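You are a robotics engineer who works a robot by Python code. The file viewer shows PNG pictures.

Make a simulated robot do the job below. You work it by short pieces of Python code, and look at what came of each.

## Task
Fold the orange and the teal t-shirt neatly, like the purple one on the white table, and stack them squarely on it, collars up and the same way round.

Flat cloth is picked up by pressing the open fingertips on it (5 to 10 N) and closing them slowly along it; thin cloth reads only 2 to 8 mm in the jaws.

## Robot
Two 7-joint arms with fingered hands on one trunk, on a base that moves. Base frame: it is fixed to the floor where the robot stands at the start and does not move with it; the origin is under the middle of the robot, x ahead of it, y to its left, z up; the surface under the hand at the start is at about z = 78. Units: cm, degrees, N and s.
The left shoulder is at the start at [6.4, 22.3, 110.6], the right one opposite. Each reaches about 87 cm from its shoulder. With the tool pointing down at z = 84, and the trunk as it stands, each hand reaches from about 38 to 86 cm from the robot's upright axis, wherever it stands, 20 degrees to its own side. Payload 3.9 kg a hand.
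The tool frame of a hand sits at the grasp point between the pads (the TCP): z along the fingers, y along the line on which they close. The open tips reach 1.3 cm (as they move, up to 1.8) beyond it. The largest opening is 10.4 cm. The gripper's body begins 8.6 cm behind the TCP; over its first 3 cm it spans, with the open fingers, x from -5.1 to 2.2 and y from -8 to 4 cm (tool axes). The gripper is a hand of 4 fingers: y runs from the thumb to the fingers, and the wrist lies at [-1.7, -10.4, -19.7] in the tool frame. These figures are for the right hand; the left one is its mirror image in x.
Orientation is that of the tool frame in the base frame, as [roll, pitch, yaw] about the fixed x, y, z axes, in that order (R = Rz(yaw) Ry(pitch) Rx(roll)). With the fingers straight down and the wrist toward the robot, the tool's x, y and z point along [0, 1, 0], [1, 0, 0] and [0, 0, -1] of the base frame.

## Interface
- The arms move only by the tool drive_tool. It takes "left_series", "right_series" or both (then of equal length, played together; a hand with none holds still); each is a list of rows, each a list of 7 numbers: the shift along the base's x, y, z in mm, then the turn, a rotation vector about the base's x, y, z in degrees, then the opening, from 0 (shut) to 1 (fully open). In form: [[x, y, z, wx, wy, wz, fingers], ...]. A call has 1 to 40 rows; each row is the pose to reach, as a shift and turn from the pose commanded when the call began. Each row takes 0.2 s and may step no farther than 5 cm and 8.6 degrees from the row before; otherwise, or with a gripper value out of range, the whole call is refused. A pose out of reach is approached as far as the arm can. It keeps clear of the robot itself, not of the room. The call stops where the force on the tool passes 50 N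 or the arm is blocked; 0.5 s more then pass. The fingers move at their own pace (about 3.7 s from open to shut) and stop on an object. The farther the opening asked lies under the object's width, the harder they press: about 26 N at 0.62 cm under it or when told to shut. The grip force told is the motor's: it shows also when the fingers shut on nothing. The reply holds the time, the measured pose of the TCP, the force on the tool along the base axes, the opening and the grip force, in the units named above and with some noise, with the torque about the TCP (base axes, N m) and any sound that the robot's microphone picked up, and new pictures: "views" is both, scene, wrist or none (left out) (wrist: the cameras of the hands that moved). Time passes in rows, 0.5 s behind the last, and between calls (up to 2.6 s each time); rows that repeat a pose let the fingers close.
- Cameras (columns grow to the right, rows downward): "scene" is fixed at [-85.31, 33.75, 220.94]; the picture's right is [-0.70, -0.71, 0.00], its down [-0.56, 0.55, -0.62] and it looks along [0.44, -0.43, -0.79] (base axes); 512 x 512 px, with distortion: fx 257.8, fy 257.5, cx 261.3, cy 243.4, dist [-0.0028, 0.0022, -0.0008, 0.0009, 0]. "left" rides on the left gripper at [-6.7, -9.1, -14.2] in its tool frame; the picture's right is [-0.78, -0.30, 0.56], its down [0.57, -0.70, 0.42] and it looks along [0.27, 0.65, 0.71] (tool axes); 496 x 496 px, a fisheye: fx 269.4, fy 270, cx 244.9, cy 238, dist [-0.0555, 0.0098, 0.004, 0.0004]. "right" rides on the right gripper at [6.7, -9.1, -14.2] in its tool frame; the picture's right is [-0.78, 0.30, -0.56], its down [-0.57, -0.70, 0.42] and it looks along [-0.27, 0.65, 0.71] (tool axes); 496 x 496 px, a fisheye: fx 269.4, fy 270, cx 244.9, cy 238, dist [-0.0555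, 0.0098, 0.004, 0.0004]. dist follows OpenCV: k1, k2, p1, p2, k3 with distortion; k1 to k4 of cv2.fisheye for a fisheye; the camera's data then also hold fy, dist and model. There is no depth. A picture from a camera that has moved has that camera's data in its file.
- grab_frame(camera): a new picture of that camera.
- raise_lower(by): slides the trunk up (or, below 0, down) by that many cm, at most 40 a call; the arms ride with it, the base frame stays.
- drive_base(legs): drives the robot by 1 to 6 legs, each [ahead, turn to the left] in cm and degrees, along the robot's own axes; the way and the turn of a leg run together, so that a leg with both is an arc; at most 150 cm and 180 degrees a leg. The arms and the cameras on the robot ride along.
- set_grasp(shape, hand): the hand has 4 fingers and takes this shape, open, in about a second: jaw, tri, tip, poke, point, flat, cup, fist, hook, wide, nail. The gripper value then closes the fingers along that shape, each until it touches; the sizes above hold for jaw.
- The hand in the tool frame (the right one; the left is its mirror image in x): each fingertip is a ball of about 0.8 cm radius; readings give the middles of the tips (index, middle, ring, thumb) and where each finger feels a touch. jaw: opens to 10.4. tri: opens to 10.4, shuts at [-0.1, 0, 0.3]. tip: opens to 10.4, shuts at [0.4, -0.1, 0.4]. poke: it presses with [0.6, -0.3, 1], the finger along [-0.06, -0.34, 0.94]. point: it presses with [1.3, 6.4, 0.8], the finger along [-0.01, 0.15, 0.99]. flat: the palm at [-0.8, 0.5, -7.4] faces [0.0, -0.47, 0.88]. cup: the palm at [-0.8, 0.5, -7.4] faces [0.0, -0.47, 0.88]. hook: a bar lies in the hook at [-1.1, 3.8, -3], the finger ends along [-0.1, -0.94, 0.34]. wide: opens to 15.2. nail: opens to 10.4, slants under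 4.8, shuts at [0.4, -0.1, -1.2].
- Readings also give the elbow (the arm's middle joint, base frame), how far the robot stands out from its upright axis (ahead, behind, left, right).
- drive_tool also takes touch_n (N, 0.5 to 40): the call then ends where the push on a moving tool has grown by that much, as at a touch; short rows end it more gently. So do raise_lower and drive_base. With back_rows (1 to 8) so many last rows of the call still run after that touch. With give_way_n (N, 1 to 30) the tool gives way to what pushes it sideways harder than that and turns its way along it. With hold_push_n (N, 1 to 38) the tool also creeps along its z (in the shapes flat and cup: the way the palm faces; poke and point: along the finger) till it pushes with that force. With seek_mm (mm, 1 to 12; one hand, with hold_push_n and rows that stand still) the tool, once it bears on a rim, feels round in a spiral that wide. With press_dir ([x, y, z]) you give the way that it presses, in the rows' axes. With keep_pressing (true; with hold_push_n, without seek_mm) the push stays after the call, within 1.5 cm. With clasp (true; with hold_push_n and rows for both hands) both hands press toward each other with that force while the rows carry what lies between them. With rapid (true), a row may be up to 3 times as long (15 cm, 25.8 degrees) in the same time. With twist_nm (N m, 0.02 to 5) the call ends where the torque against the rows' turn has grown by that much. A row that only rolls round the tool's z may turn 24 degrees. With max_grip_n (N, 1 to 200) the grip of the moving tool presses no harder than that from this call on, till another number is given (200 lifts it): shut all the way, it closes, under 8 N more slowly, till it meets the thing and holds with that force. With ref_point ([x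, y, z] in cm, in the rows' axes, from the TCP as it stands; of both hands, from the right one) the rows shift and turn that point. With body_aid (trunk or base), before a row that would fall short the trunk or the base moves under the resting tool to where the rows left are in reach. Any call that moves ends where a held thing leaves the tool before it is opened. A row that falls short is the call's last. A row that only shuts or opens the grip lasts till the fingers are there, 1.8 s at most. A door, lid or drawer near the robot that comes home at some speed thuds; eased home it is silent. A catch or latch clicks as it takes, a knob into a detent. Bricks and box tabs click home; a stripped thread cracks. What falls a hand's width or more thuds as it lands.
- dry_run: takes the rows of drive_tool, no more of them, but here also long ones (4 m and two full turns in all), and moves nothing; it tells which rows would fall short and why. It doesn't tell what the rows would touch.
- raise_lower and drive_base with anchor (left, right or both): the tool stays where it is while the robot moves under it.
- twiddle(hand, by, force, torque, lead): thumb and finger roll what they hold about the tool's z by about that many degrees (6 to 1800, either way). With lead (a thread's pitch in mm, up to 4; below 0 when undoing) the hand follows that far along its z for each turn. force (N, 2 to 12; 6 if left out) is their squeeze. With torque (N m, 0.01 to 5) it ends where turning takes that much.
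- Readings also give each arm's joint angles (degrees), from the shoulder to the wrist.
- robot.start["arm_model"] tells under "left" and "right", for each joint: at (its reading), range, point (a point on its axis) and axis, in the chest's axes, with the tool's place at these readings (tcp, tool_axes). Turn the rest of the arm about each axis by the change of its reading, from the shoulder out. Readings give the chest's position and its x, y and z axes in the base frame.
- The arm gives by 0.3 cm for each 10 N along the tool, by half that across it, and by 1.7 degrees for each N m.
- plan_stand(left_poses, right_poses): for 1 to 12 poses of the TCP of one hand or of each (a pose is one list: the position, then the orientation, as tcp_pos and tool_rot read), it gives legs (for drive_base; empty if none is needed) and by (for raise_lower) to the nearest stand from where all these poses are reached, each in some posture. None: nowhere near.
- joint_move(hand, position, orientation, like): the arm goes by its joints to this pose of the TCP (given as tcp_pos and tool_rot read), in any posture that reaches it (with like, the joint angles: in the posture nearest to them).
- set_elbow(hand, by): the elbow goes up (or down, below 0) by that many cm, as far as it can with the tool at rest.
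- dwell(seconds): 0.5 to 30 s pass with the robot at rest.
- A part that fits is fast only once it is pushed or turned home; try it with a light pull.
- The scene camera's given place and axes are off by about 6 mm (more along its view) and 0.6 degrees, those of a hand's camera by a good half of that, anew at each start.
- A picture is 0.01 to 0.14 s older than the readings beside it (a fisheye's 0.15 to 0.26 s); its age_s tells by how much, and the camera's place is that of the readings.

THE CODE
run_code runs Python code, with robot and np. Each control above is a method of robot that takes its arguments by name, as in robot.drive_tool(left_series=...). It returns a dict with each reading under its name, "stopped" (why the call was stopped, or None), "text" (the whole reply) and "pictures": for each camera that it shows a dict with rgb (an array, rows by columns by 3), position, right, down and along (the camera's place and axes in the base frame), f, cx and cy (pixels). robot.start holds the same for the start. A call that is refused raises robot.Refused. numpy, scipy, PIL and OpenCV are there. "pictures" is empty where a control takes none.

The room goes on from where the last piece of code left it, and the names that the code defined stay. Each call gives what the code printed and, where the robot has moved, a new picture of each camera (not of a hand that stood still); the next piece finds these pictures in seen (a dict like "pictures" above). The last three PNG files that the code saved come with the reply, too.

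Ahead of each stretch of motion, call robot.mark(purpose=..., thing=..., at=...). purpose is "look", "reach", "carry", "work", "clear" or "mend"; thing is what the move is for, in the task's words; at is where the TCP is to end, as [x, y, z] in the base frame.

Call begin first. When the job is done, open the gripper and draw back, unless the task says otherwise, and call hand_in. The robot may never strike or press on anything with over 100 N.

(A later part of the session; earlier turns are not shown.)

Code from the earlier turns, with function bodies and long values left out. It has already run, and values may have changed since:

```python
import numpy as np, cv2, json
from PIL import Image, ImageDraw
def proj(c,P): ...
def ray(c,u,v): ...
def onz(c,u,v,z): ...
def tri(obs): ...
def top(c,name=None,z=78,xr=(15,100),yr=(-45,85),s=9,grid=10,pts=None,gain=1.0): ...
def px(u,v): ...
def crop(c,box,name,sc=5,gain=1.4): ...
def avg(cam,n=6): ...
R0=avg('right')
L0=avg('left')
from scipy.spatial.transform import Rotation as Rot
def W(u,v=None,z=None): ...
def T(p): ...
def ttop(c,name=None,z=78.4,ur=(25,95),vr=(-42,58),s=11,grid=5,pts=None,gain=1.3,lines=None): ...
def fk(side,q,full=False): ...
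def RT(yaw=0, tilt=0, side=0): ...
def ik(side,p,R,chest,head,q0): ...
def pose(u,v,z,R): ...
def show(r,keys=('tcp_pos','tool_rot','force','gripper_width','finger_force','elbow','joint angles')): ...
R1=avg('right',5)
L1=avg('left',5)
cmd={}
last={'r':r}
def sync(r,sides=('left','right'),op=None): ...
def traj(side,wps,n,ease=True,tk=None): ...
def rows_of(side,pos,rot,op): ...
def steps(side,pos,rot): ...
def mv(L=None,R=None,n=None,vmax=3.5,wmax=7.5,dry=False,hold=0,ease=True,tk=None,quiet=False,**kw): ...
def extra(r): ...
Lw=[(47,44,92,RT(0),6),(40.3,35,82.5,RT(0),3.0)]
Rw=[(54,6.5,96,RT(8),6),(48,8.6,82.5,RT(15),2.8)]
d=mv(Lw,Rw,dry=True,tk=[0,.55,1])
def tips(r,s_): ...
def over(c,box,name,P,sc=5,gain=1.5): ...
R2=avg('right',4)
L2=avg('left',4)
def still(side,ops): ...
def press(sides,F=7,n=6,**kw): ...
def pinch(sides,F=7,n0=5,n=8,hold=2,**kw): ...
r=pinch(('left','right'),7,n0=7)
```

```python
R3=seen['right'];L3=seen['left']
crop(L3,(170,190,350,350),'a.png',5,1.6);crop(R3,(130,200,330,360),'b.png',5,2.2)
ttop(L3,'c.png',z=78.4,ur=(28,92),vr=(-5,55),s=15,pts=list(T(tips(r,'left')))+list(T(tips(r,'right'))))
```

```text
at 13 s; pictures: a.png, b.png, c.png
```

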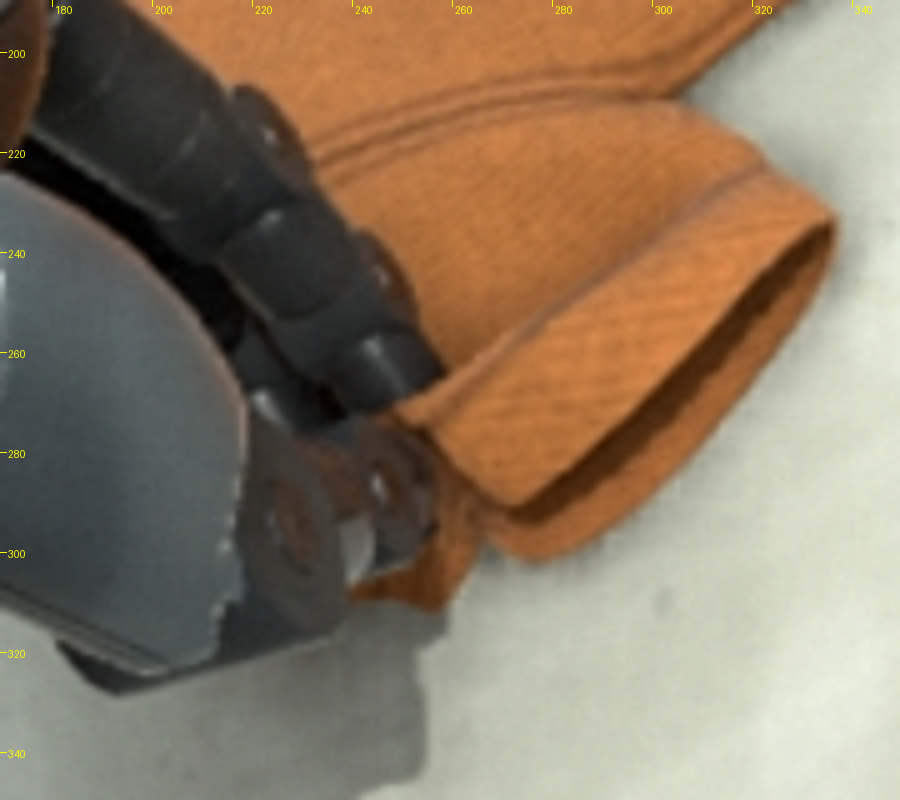

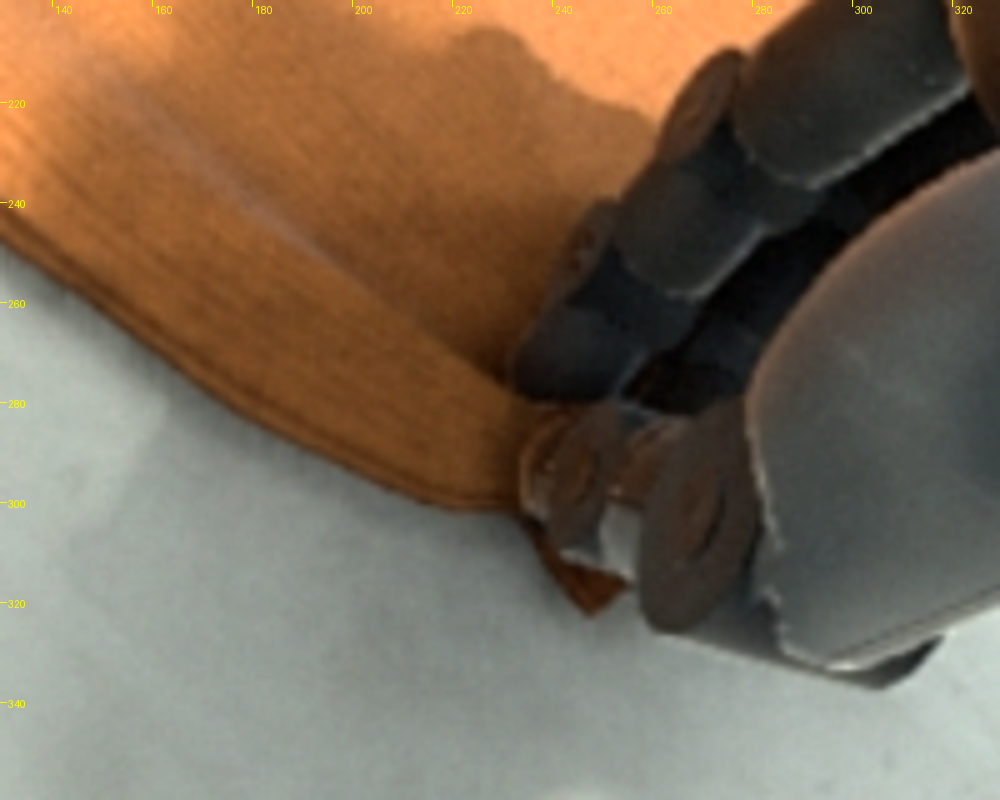

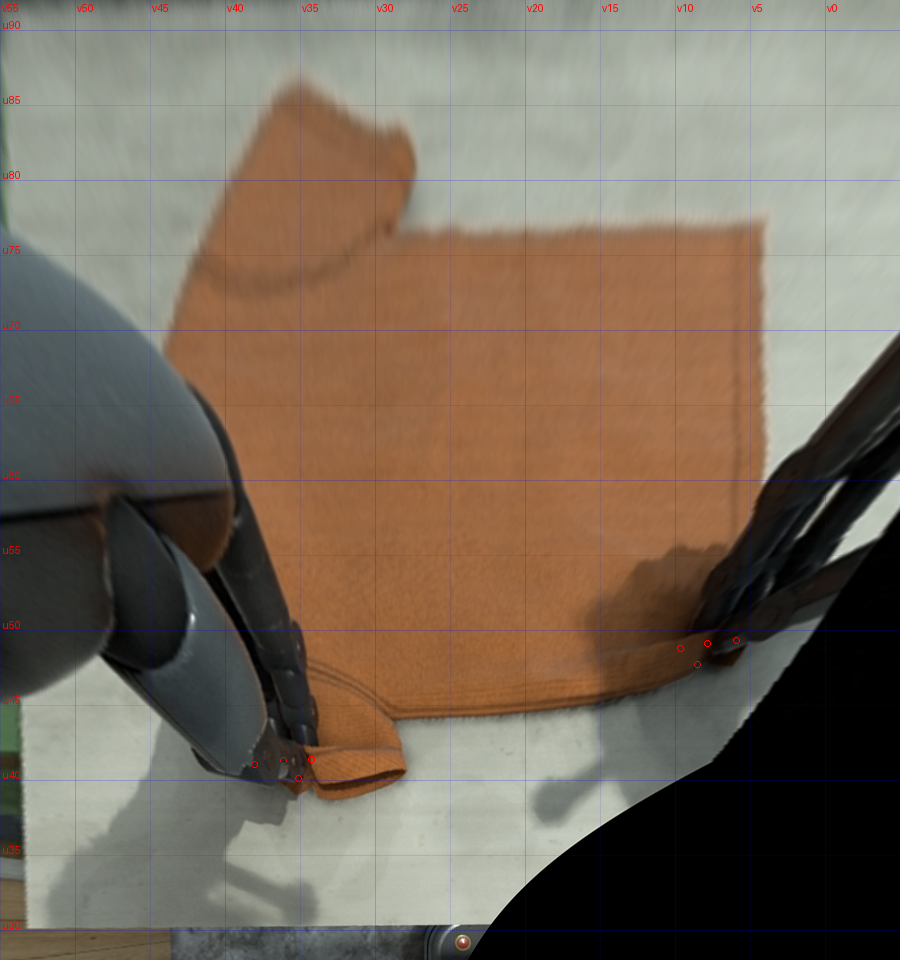

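```python
Lw=[(42.5,35.1,84.0,RT(0,-3)),(47,35.1,87.3,RT(0,-9)),(52,35.1,88,RT(0,-15)),(57.5,35.1,85.8,RT(0,-21)),(61,35.1,81.5,RT(0,-25))]
Rw=[(48.2,8.6,81.0,RT(13,-3)),(49.5,8.5,82.3,RT(10,-9)),(51.3,8.4,82.7,RT(6,-15)),(53.2,8.4,82,RT(3,-21)),(54.3,8.4,80.8,RT(0,-25))]
d=mv(Lw,Rw,n=16,dry=True)
if 'every row' in d['text']:
    robot.mark(purpose='work',thing='orange t-shirt, fold near side',at=list(W(61,35.1,81.5)))
    r=mv(Lw,Rw,n=16);extra(r)
```

```text
rows 16 [[2.4, 2.4], [0.8, 2.9]] every row is in reach
left fingertips at the last pose, as now bent (base frame): [[50.9, 49.1, 80.3], [50.3, 50.9, 80.4], [49.7, 52.7, 80.8], [49.7, 49.6, 81.2]]
right fingertips at the last pose, as now bent (base frame): [[50.8, 23.0, 79.8], [51.2, 21.1, 79.8], [51.6, 19.3, 80.2], [50.0, 21.9, 80.6]]
t 16.7 stopped: None base [6.77, 1.1, 15.1] chest [6.89, 0.9, 117.45]
left T [60.86 35.18 81.01] rot [-154.5, -0.2, 104.9] F [0.0, -0.7, 0.1] w 0.64 ff 26.3 elb [ 26.  46. 106.] q [25.1, 63.5, -33.8, 98.4, 60.6, -76.2, 30.1]
right T [54.22  8.39 80.45] rot [-154.6, -0.1, 105.3] F [-0.1, 0.3, 0.3] w 0.32 ff 25.7 elb [ 44. -25. 111.] q [73.4, 23.1, -79.7, 76.7, -112.8, 73.9, -109.5]
   left_force: [0.0, -0.7, 0.1]
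   left_moment: [0.06, 0.0, 0.01]
   left_fingertips: [[-0.8, 1.08, 0.32], [1.09, 0.99, 0.24], [3.02, 0.73, 0.02], [0.04, -0.2, -0.05]]
   right_force: [-0.1, 0.3, 0.3]
   right_moment: [-0.02, -0.02, 0.0]
   right_fingertips: [[0.8, 0.95, 0.43], [-1.06, 0.85, 0.31], [-2.99, 0.39, -0.01], [-0.03, -0.44, 0.13]]
   left joints allow a turn about the tool's z of: [90.0, -130.0]
   right joints allow a turn about the tool's z of: [70.0, -40.0]
at 17 s; pictures: scene, right, left
```

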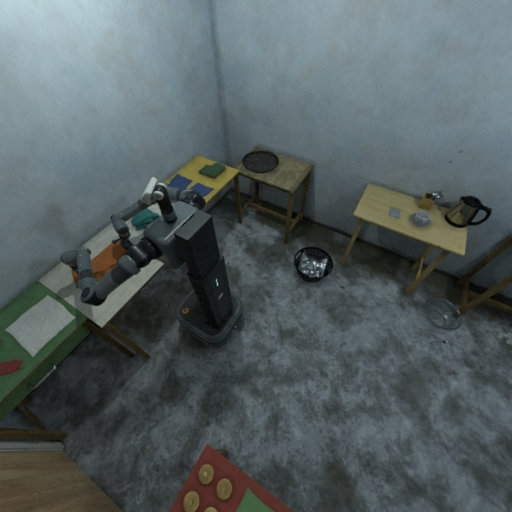

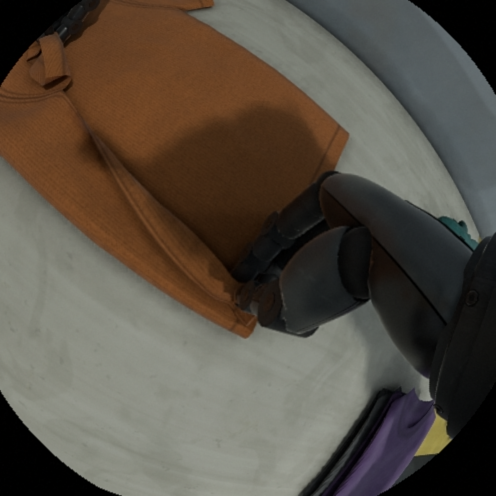

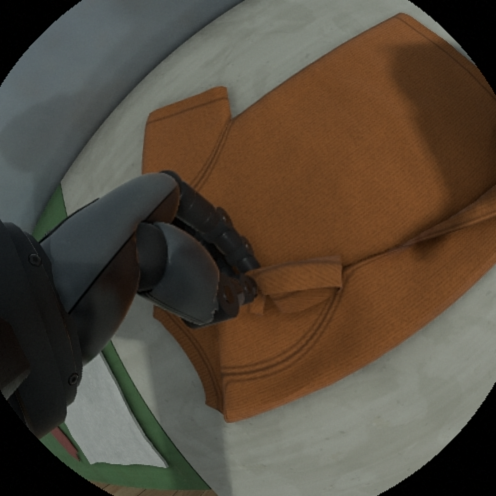

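```python
def both(z=78.6,ur=(40,90),vr=(-2,52),s=17,gain=1.4,cams=('left','right'),fresh=False,**kw):
    out={}
    for cam,nm in zip(cams,('a.png','b.png','c.png')):
        c=avg(cam,3);out[cam]=c
        ttop(c,nm,z=z,ur=ur,vr=vr,s=s,gain=gain,**kw)
    return out
C=both(pts=list(T(tips(r,'left')))+list(T(tips(r,'right'))))
crop(C['right'],(90,140,320,360),'c.png',4.5,2)
```

```text
at 17 s; pictures: a.png, b.png, c.png
```

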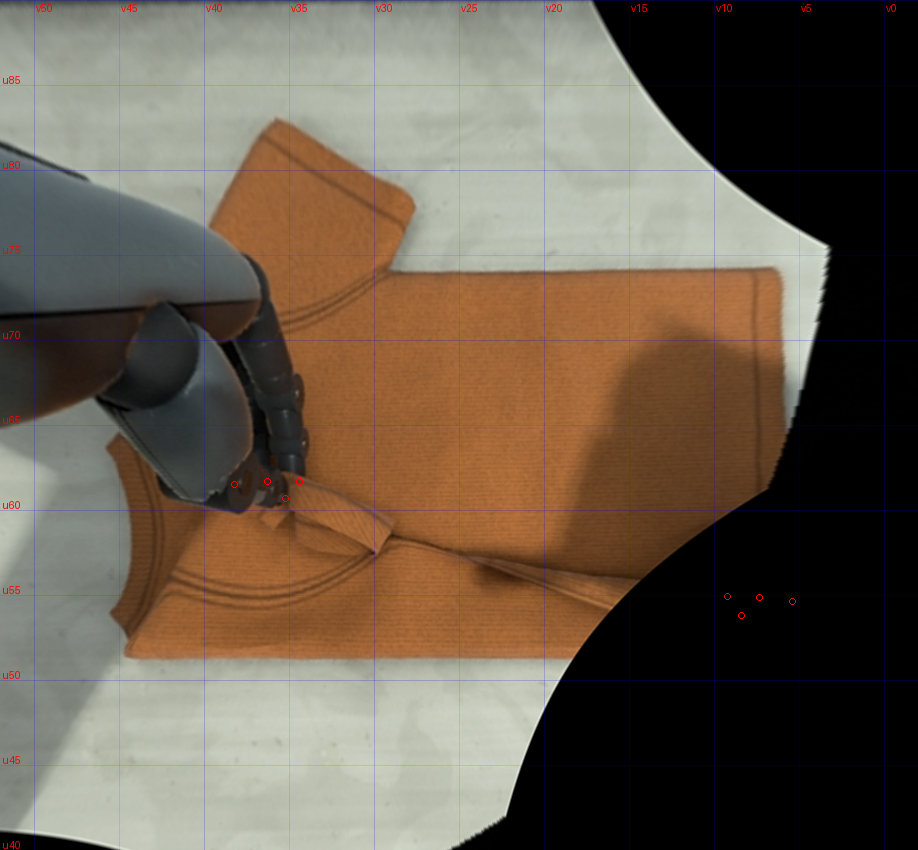

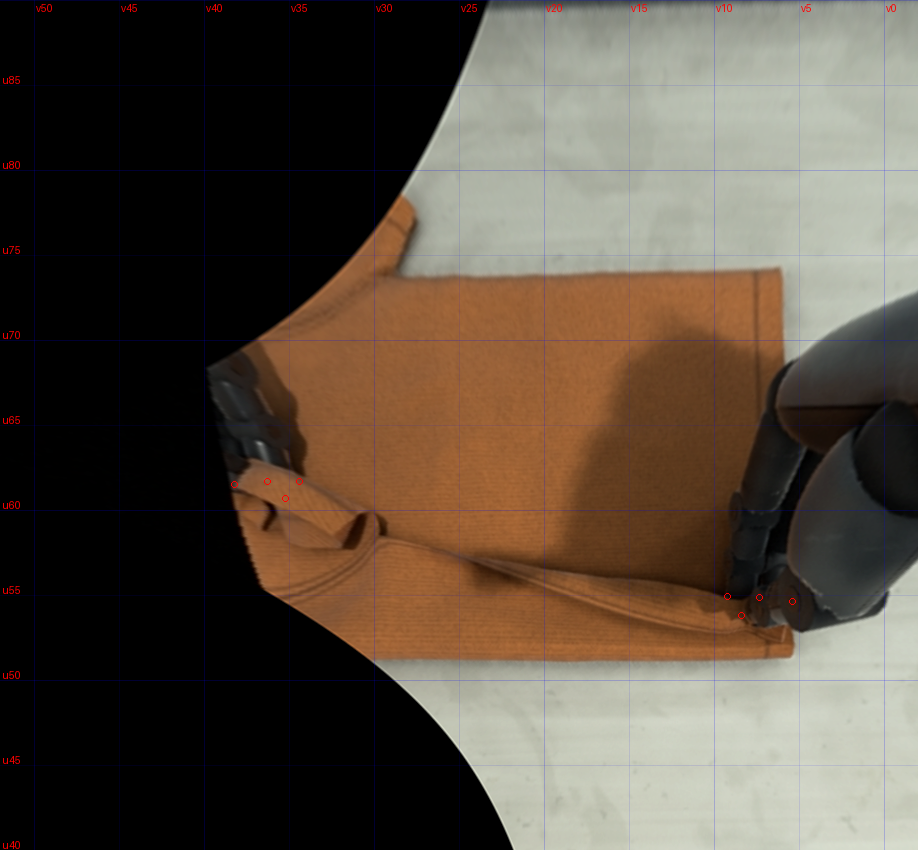

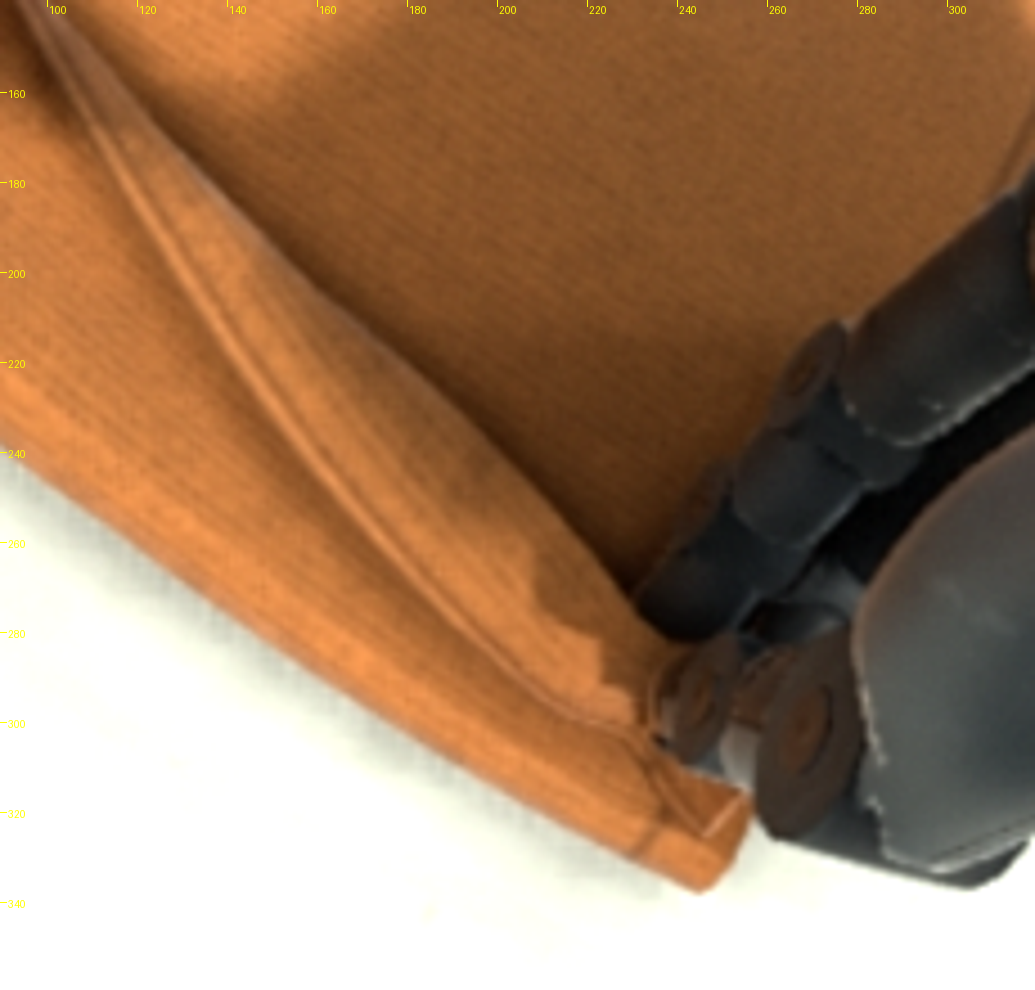

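```python
robot.mark(purpose='clear',thing='orange t-shirt, near side',at=list(W(65,35,85)))
r=mv([(61.2,35.1,81.8,None,4.0),(64,35.1,82.6,RT(0,-20),4.0),(68,35.1,86,RT(0,-12),3.2)],[(54.5,8.4,81.2,None,4.0),(57.5,8.4,82,RT(0,-20),4.0),(62,8.4,86,RT(0,-12),3.0)],n=14,tk=[0,.5,.75,1],ease=False)
C=both()
```

```text
t 21.1 stopped: None base [6.77, 1.1, 15.1] chest [6.94, 0.86, 117.44]
left T [67.97 35.17 85.56] rot [-167.3, -0.2, 104.9] F [0.0, -0.1, 0.1] w 3.16 ff 0.1 elb [ 28.  45. 106.] q [29.6, 61.5, -31.8, 95.0, 55.3, -69.5, 29.4]
right T [61.99  8.28 85.69] rot [-167.6, 0.1, 105.2] F [-0.3, 0.1, 0.1] w 2.87 ff 0.0 elb [ 45. -25. 115.] q [80.2, 24.5, -78.9, 74.6, -118.4, 71.8, -109.2]
at 21 s; pictures: scene, right, left, a.png, b.png
```

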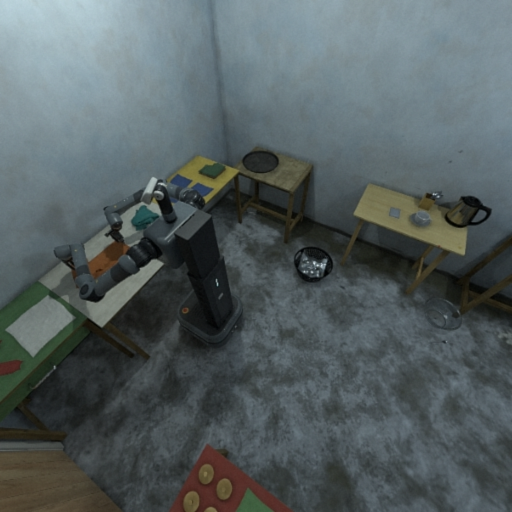

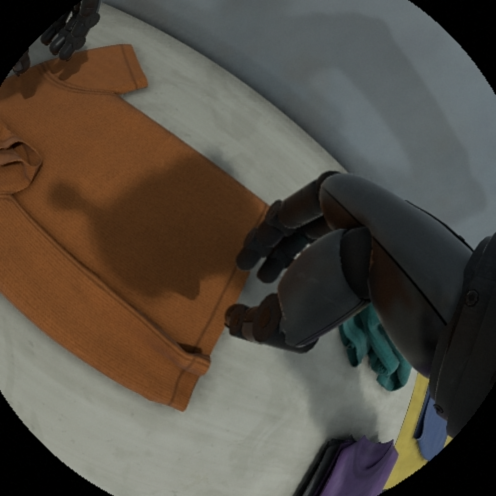

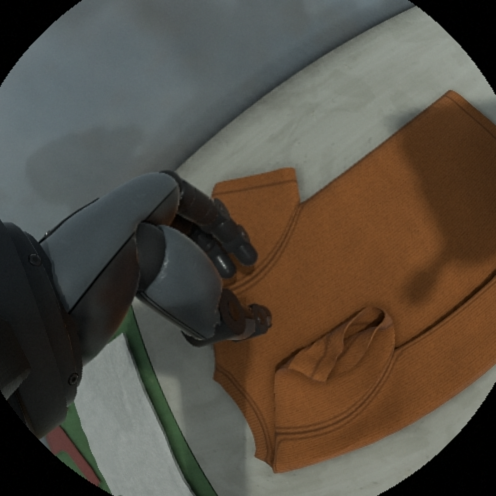

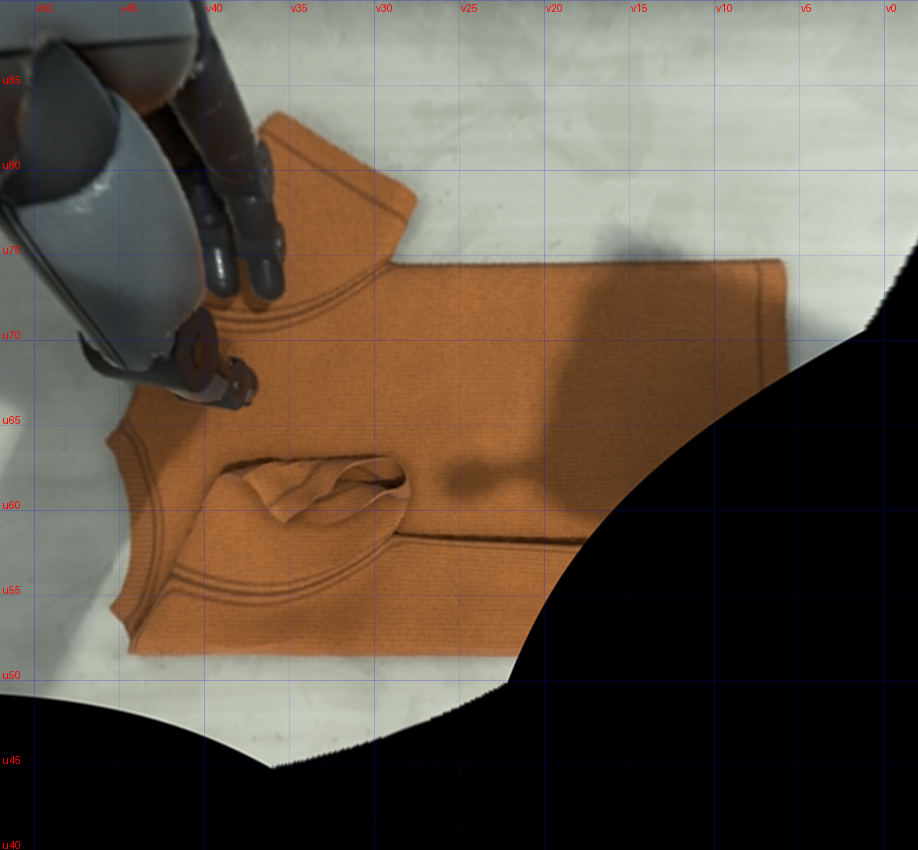

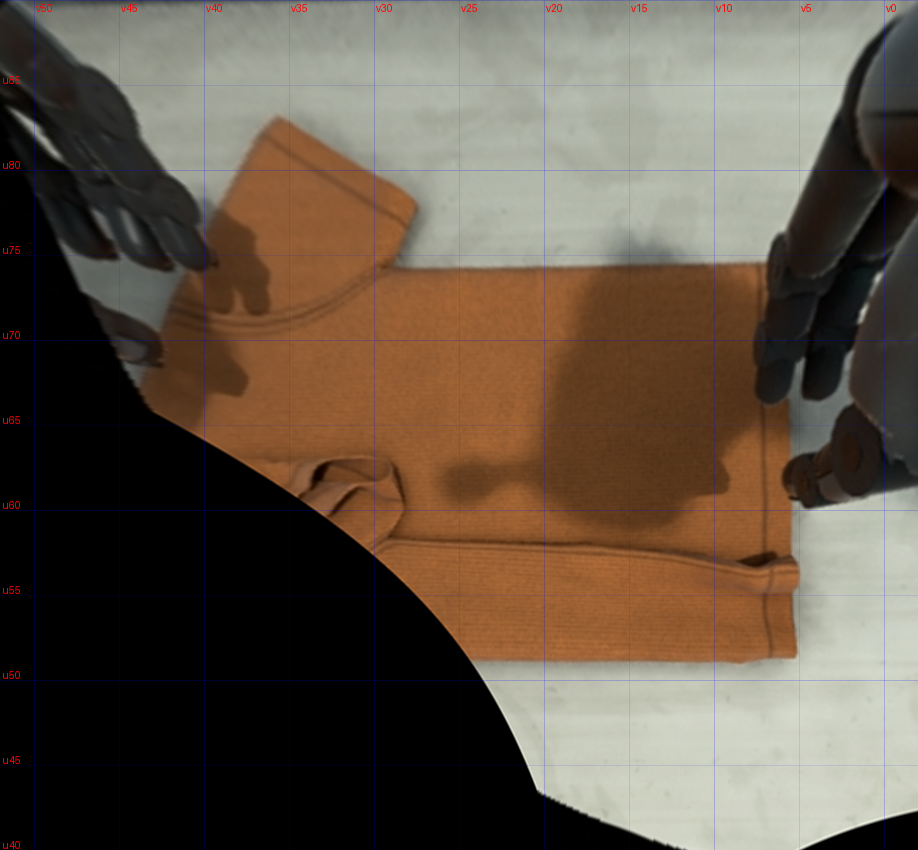

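```python
Lw=[(76,35.3,85,RT(-7,-3),2.6),(79.4,35.4,80.6,RT(-10),2.6)];Rw=[(69,8.8,84.5,RT(0,-3),2.5),(71.8,9.0,80.2,RT(0),2.5)]
d=mv(Lw,Rw,n=8,dry=True)
if 'every row' in d['text']:
    robot.mark(purpose='reach',thing='orange t-shirt, far sleeve and hem corner',at=list(W(79.4,35.4,79.7)))
    r=mv(Lw,Rw,n=8);extra(r)
    C=both(z=78.4,ur=(60,90),vr=(0,45),s=22,pts=list(T(tips(r,'left')))+list(T(tips(r,'right'))))
```

```text
rows 8 [[2.3, 3.6], [2.1, 2.8]] every row is in reach
left fingertips at the last pose, as now bent (base frame): [[69.9, 54.0, 79.8], [69.8, 56.0, 79.8], [69.7, 58.1, 80.2], [65.2, 54.5, 79.9]]
right fingertips at the last pose, as now bent (base frame): [[68.9, 28.5, 79.5], [69.5, 26.6, 79.5], [70.0, 24.7, 79.9], [64.9, 26.5, 79.6]]
t 23.3 stopped: None base [6.77, 1.1, 15.1] chest [6.91, 0.89, 117.45]
left T [79.34 35.44 80.19] rot [-179.7, 0.1, 94.9] F [0.2, 0.2, 0.3] w 2.67 ff 0.0 elb [ 34.  38. 104.] q [41.7, 45.5, -36.8, 62.3, 57.2, -48.0, 4.4]
right T [71.79  8.95 79.89] rot [-179.6, 0.2, 105.1] F [-0.4, -0.1, 0.1] w 2.52 ff 0.0 elb [ 44. -19. 112.] q [78.1, 12.9, -82.8, 50.9, -129.1, 56.3, -112.0]
   left_force: [0.2, 0.2, 0.3]
   left_moment: [-0.03, 0.05, -0.01]
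   left_fingertips: [[-0.9, 2.07, 0.39], [1.06, 2.14, 0.34], [3.09, 2.09, 0.06], [-0.05, -2.19, 0.29]]
   right_force: [-0.4, -0.1, 0.1]
   right_moment: [0.02, -0.04, -0.01]
   right_fingertips: [[0.83, 2.0, 0.47], [-1.07, 2.02, 0.38], [-3.11, 2.09, 0.02], [0.01, -2.22, 0.31]]
   left joints allow a turn about the tool's z of: [30.0, -90.0]
   right joints allow a turn about the tool's z of: [40.0, -30.0]
at 23 s; pictures: scene, right, left, a.png, b.png
```

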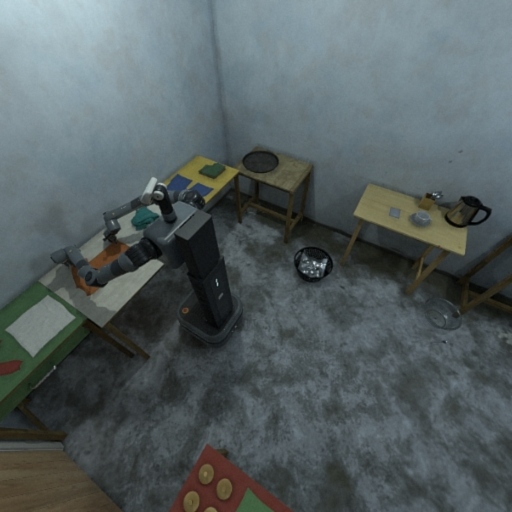

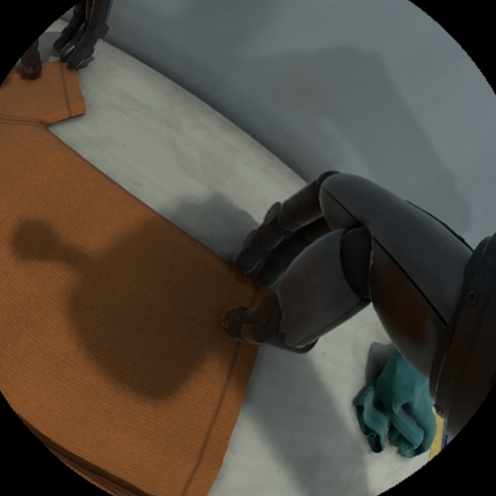

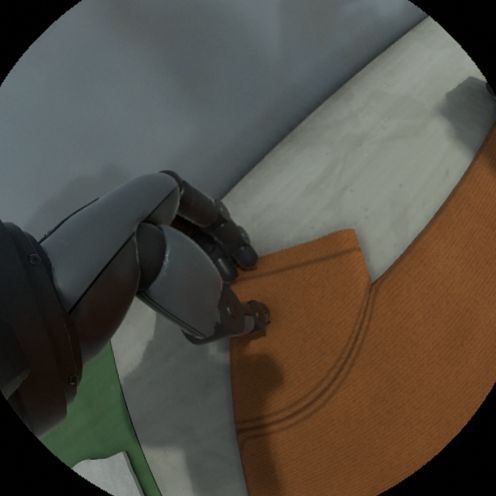

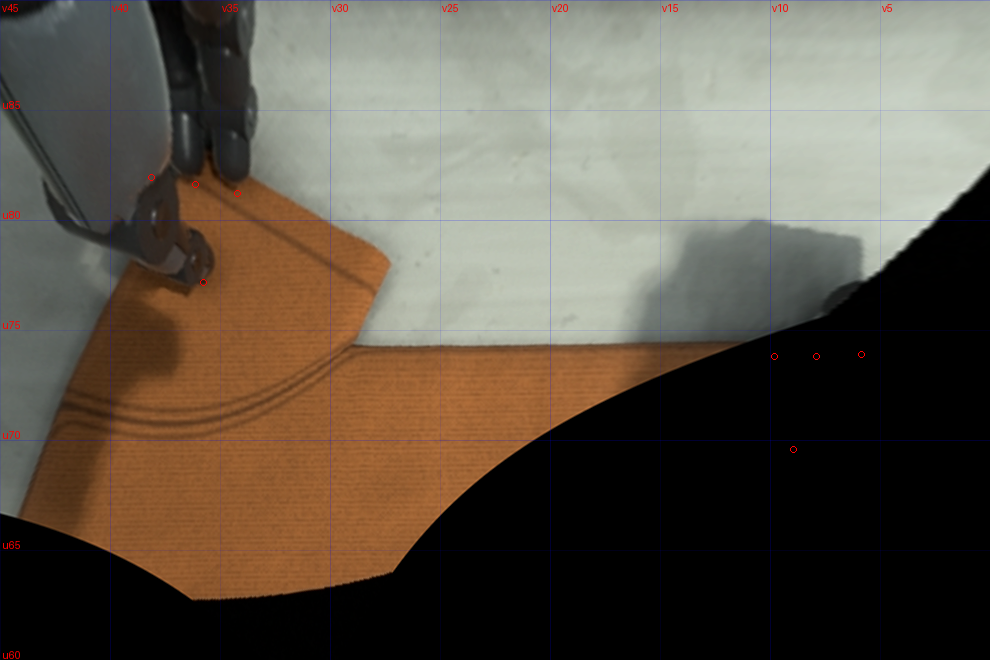

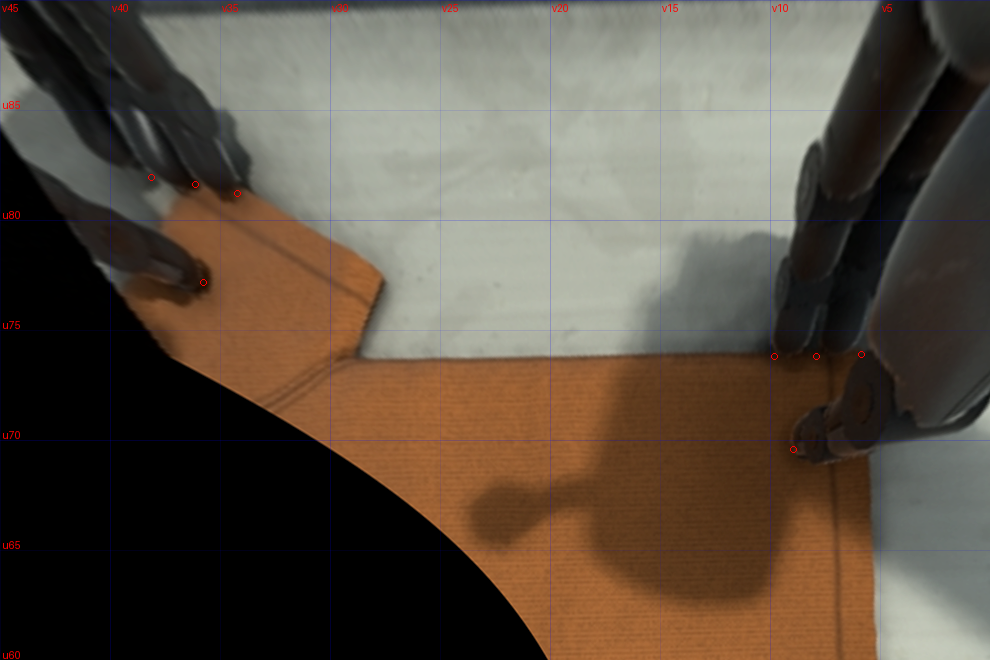

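```python
r=pinch(('left','right'),7,n0=5,n=7);show(r);extra(r)
crop(seen['left'],(170,190,380,370),'a.png',5,1.6);crop(seen['right'],(130,180,330,360),'b.png',5,2.2)
```

```text
t 27.3 stopped: None base [6.77, 1.1, 15.1] chest [6.73, 0.78, 117.44]
left T [79.38 35.35 79.77] rot [179.7, 0.1, 94.9] F [1.2, 0.4, 7.2] w 0.35 ff 25.6 elb [ 35.  38. 104.] q [41.8, 44.7, -36.8, 61.1, 57.2, -46.9, 3.7]
right T [71.65  9.04 79.15] rot [-179.9, 0.0, 105.2] F [-0.6, -0.4, 7.2] w 0.61 ff 26.2 elb [ 44. -19. 112.] q [77.5, 12.0, -83.2, 49.7, -129.7, 55.2, -111.7]
   left_force: [1.2, 0.4, 7.2]
   left_mean force: [0.83, 0.07, 5.81]
   left_moment: [-0.02, -0.07, 0.03]
   left_fingertips: [[-0.79, 0.9, 0.25], [1.11, 0.8, 0.29], [3.04, 0.47, -0.04], [0.11, -0.28, 0.06]]
   right_force: [-0.6, -0.4, 7.2]
   right_mean force: [0.1, -0.25, 5.72]
   right_moment: [0.0, -0.06, -0.02]
   right_fingertips: [[0.74, 0.92, 0.38], [-1.03, 1.01, 0.26], [-3.0, 0.57, 0.01], [0.07, -0.66, 0.06]]
   left joints allow a turn about the tool's z of: [30.0, -90.0]
   right joints allow a turn about the tool's z of: [30.0, -30.0]
at 27 s; pictures: scene, right, left, a.png, b.png
```

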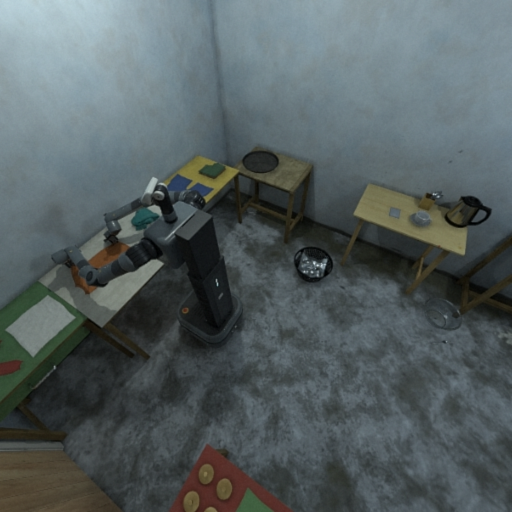

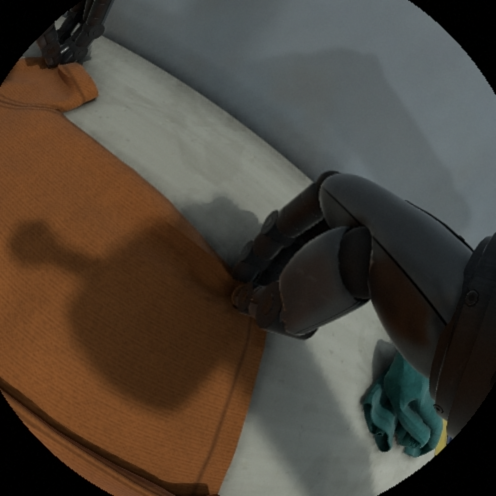

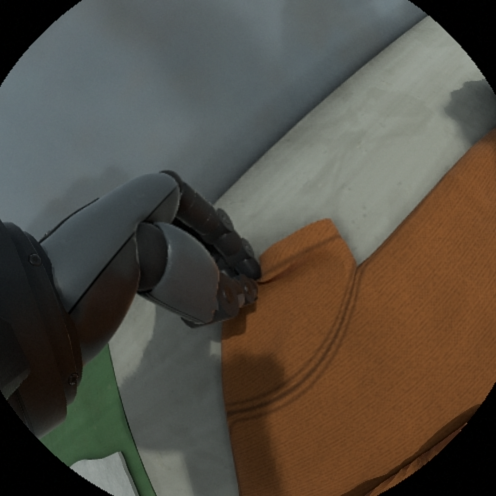

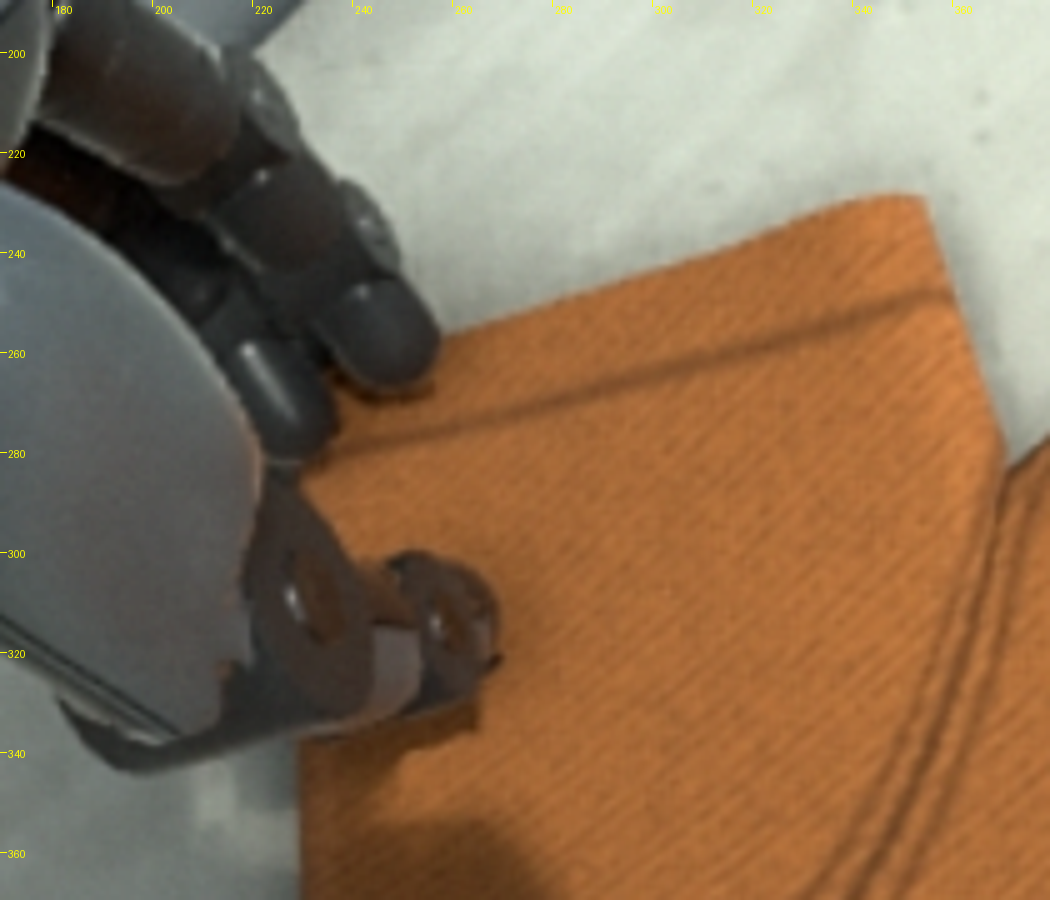

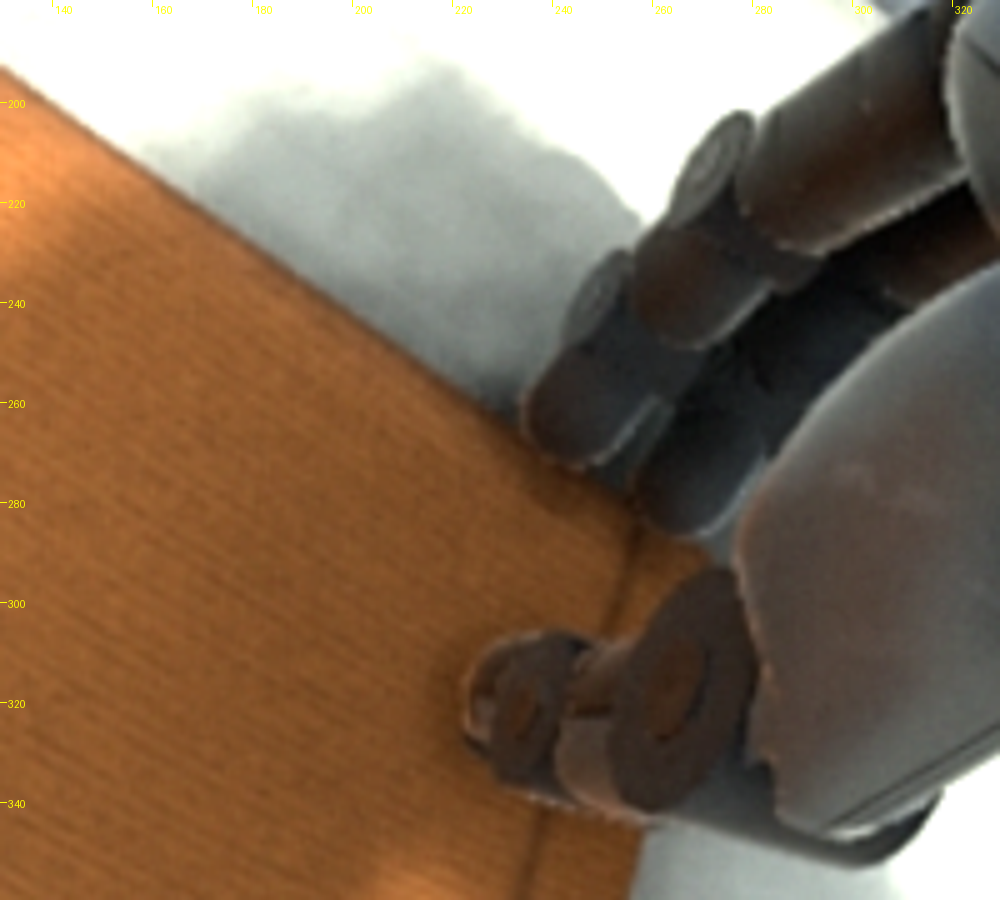

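```python
C=both(z=78.4,ur=(50,90),vr=(0,45),s=20,pts=list(T(tips(r,'left')))+list(T(tips(r,'right'))))
crop(C['left'],(190,190,380,370),'c.png',5,1.6)
```

```text
at 27 s; pictures: a.png, b.png, c.png
```

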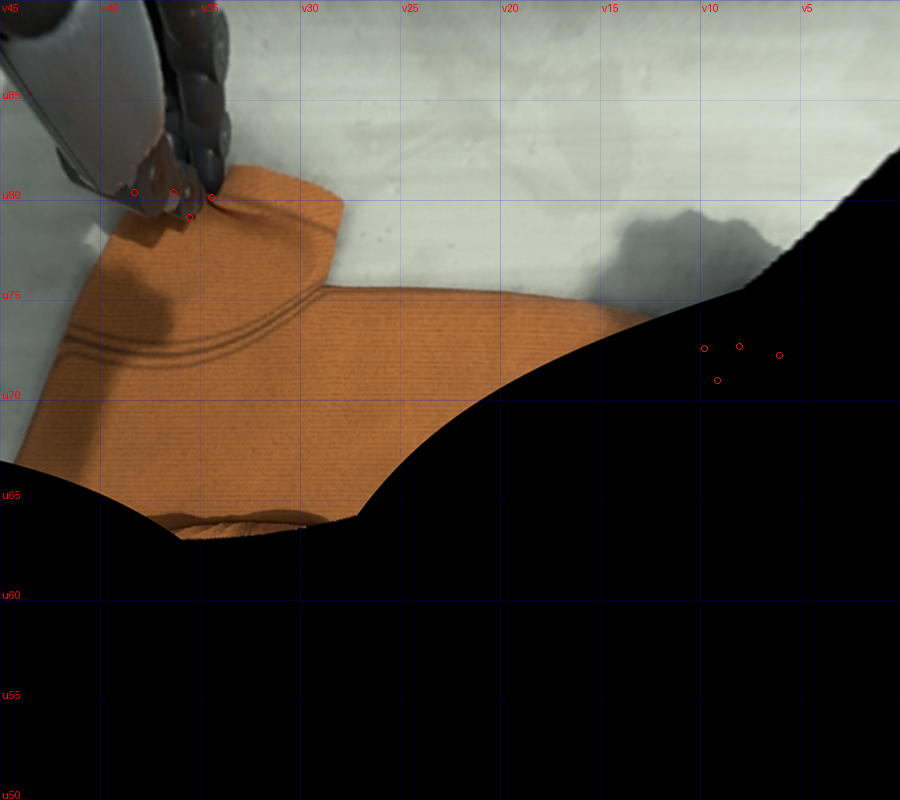

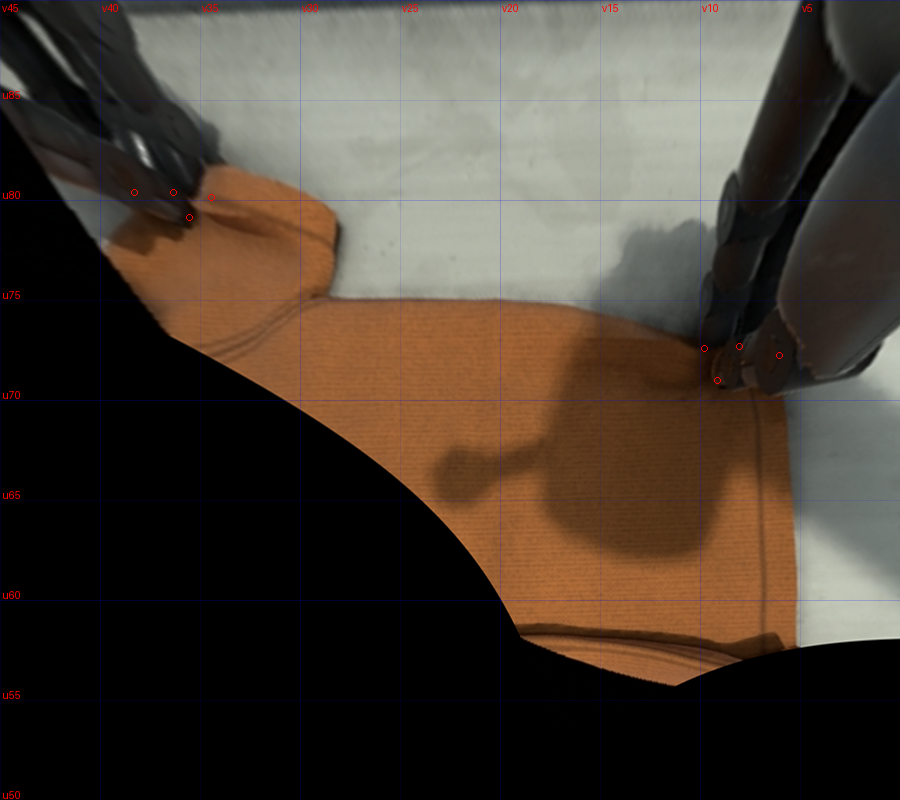

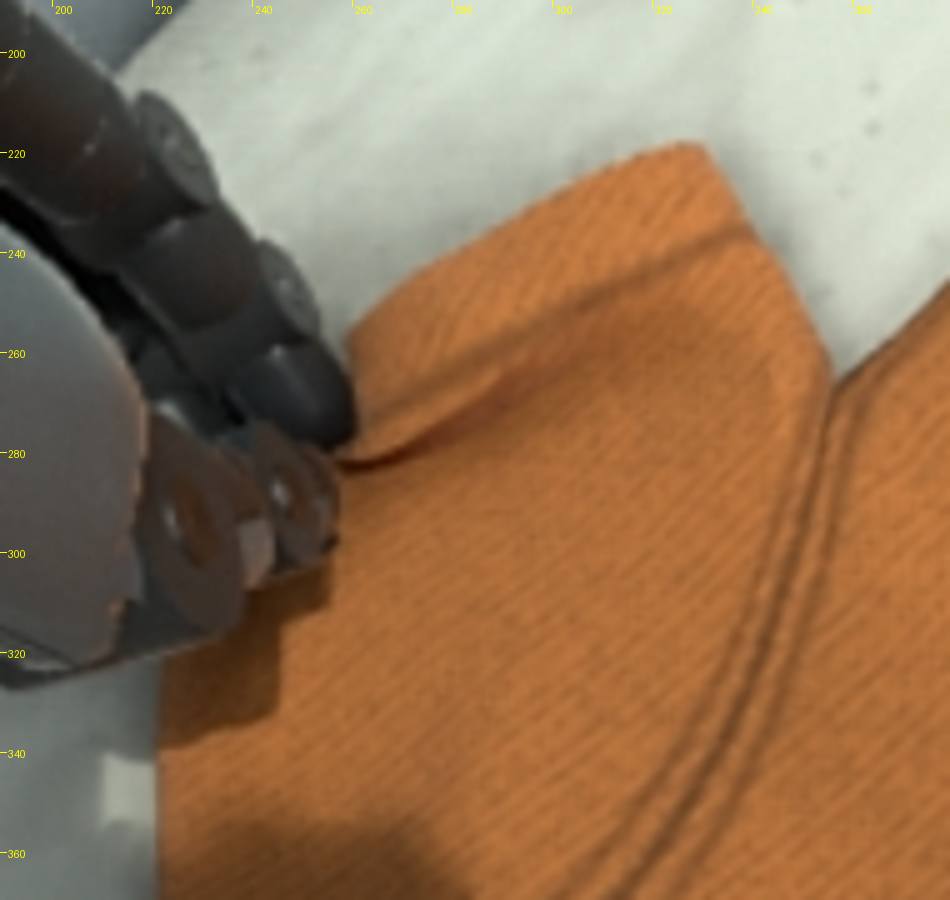

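```python
Lw=[(77.5,35.4,84.2,RT(-9,3)),(73.3,35.4,87.4,RT(-7,8)),(68.3,35.4,88,RT(-4,13)),(63,35.4,86,RT(-2,17)),(59.8,35.4,82.2,RT(0,20))]
Rw=[(71.5,9,81.2,RT(0,3)),(70.2,9,82.6,RT(0,8)),(68.4,9,83,RT(0,13)),(66.5,9,82.3,RT(0,17)),(65.2,9,81,RT(0,20))]
d=mv(Lw,Rw,n=15,dry=True)
if 'every row' in d['text']:
    robot.mark(purpose='work',thing='orange t-shirt, fold far side',at=list(W(59.8,35.4,82.2)))
    r=mv(Lw,Rw,n=15)
    C=both(z=78.6,ur=(45,80),vr=(0,50),s=20,pts=list(T(tips(r,'left')))+list(T(tips(r,'right'))))
```

```text
rows 15 [[2.4, 2.5], [0.8, 2.1]] every row is in reach
left fingertips at the last pose, as now bent (base frame): [[49.7, 49.2, 81.6], [49.2, 51.0, 81.6], [48.3, 52.7, 81.8], [48.3, 49.7, 81.4]]
right fingertips at the last pose, as now bent (base frame): [[61.5, 26.4, 80.6], [62.1, 24.6, 80.6], [62.1, 22.6, 80.8], [60.2, 25.3, 80.3]]
left resync, off by 0.71
t 30.8 stopped: None base [6.77, 1.1, 15.1] chest [6.9, 0.9, 117.67]
left T [59.67 35.54 81.52] rot [160.9, -0.3, 104.7] F [0.2, 0.0, 0.4] w 0.35 ff 25.5 elb [ 9. 43. 99.] q [-16.4, 50.8, -11.4, 116.1, 9.9, -34.4, 41.2]
right T [65.31  8.91 80.55] rot [160.3, 0.1, 104.9] F [-0.4, -0.1, 0.0] w 0.12 ff 26.1 elb [ 45. -20. 116.] q [86.1, 16.4, -100.1, 81.1, -152.4, 69.0, -70.2]
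at 31 s; pictures: scene, right, left, a.png, b.png
```

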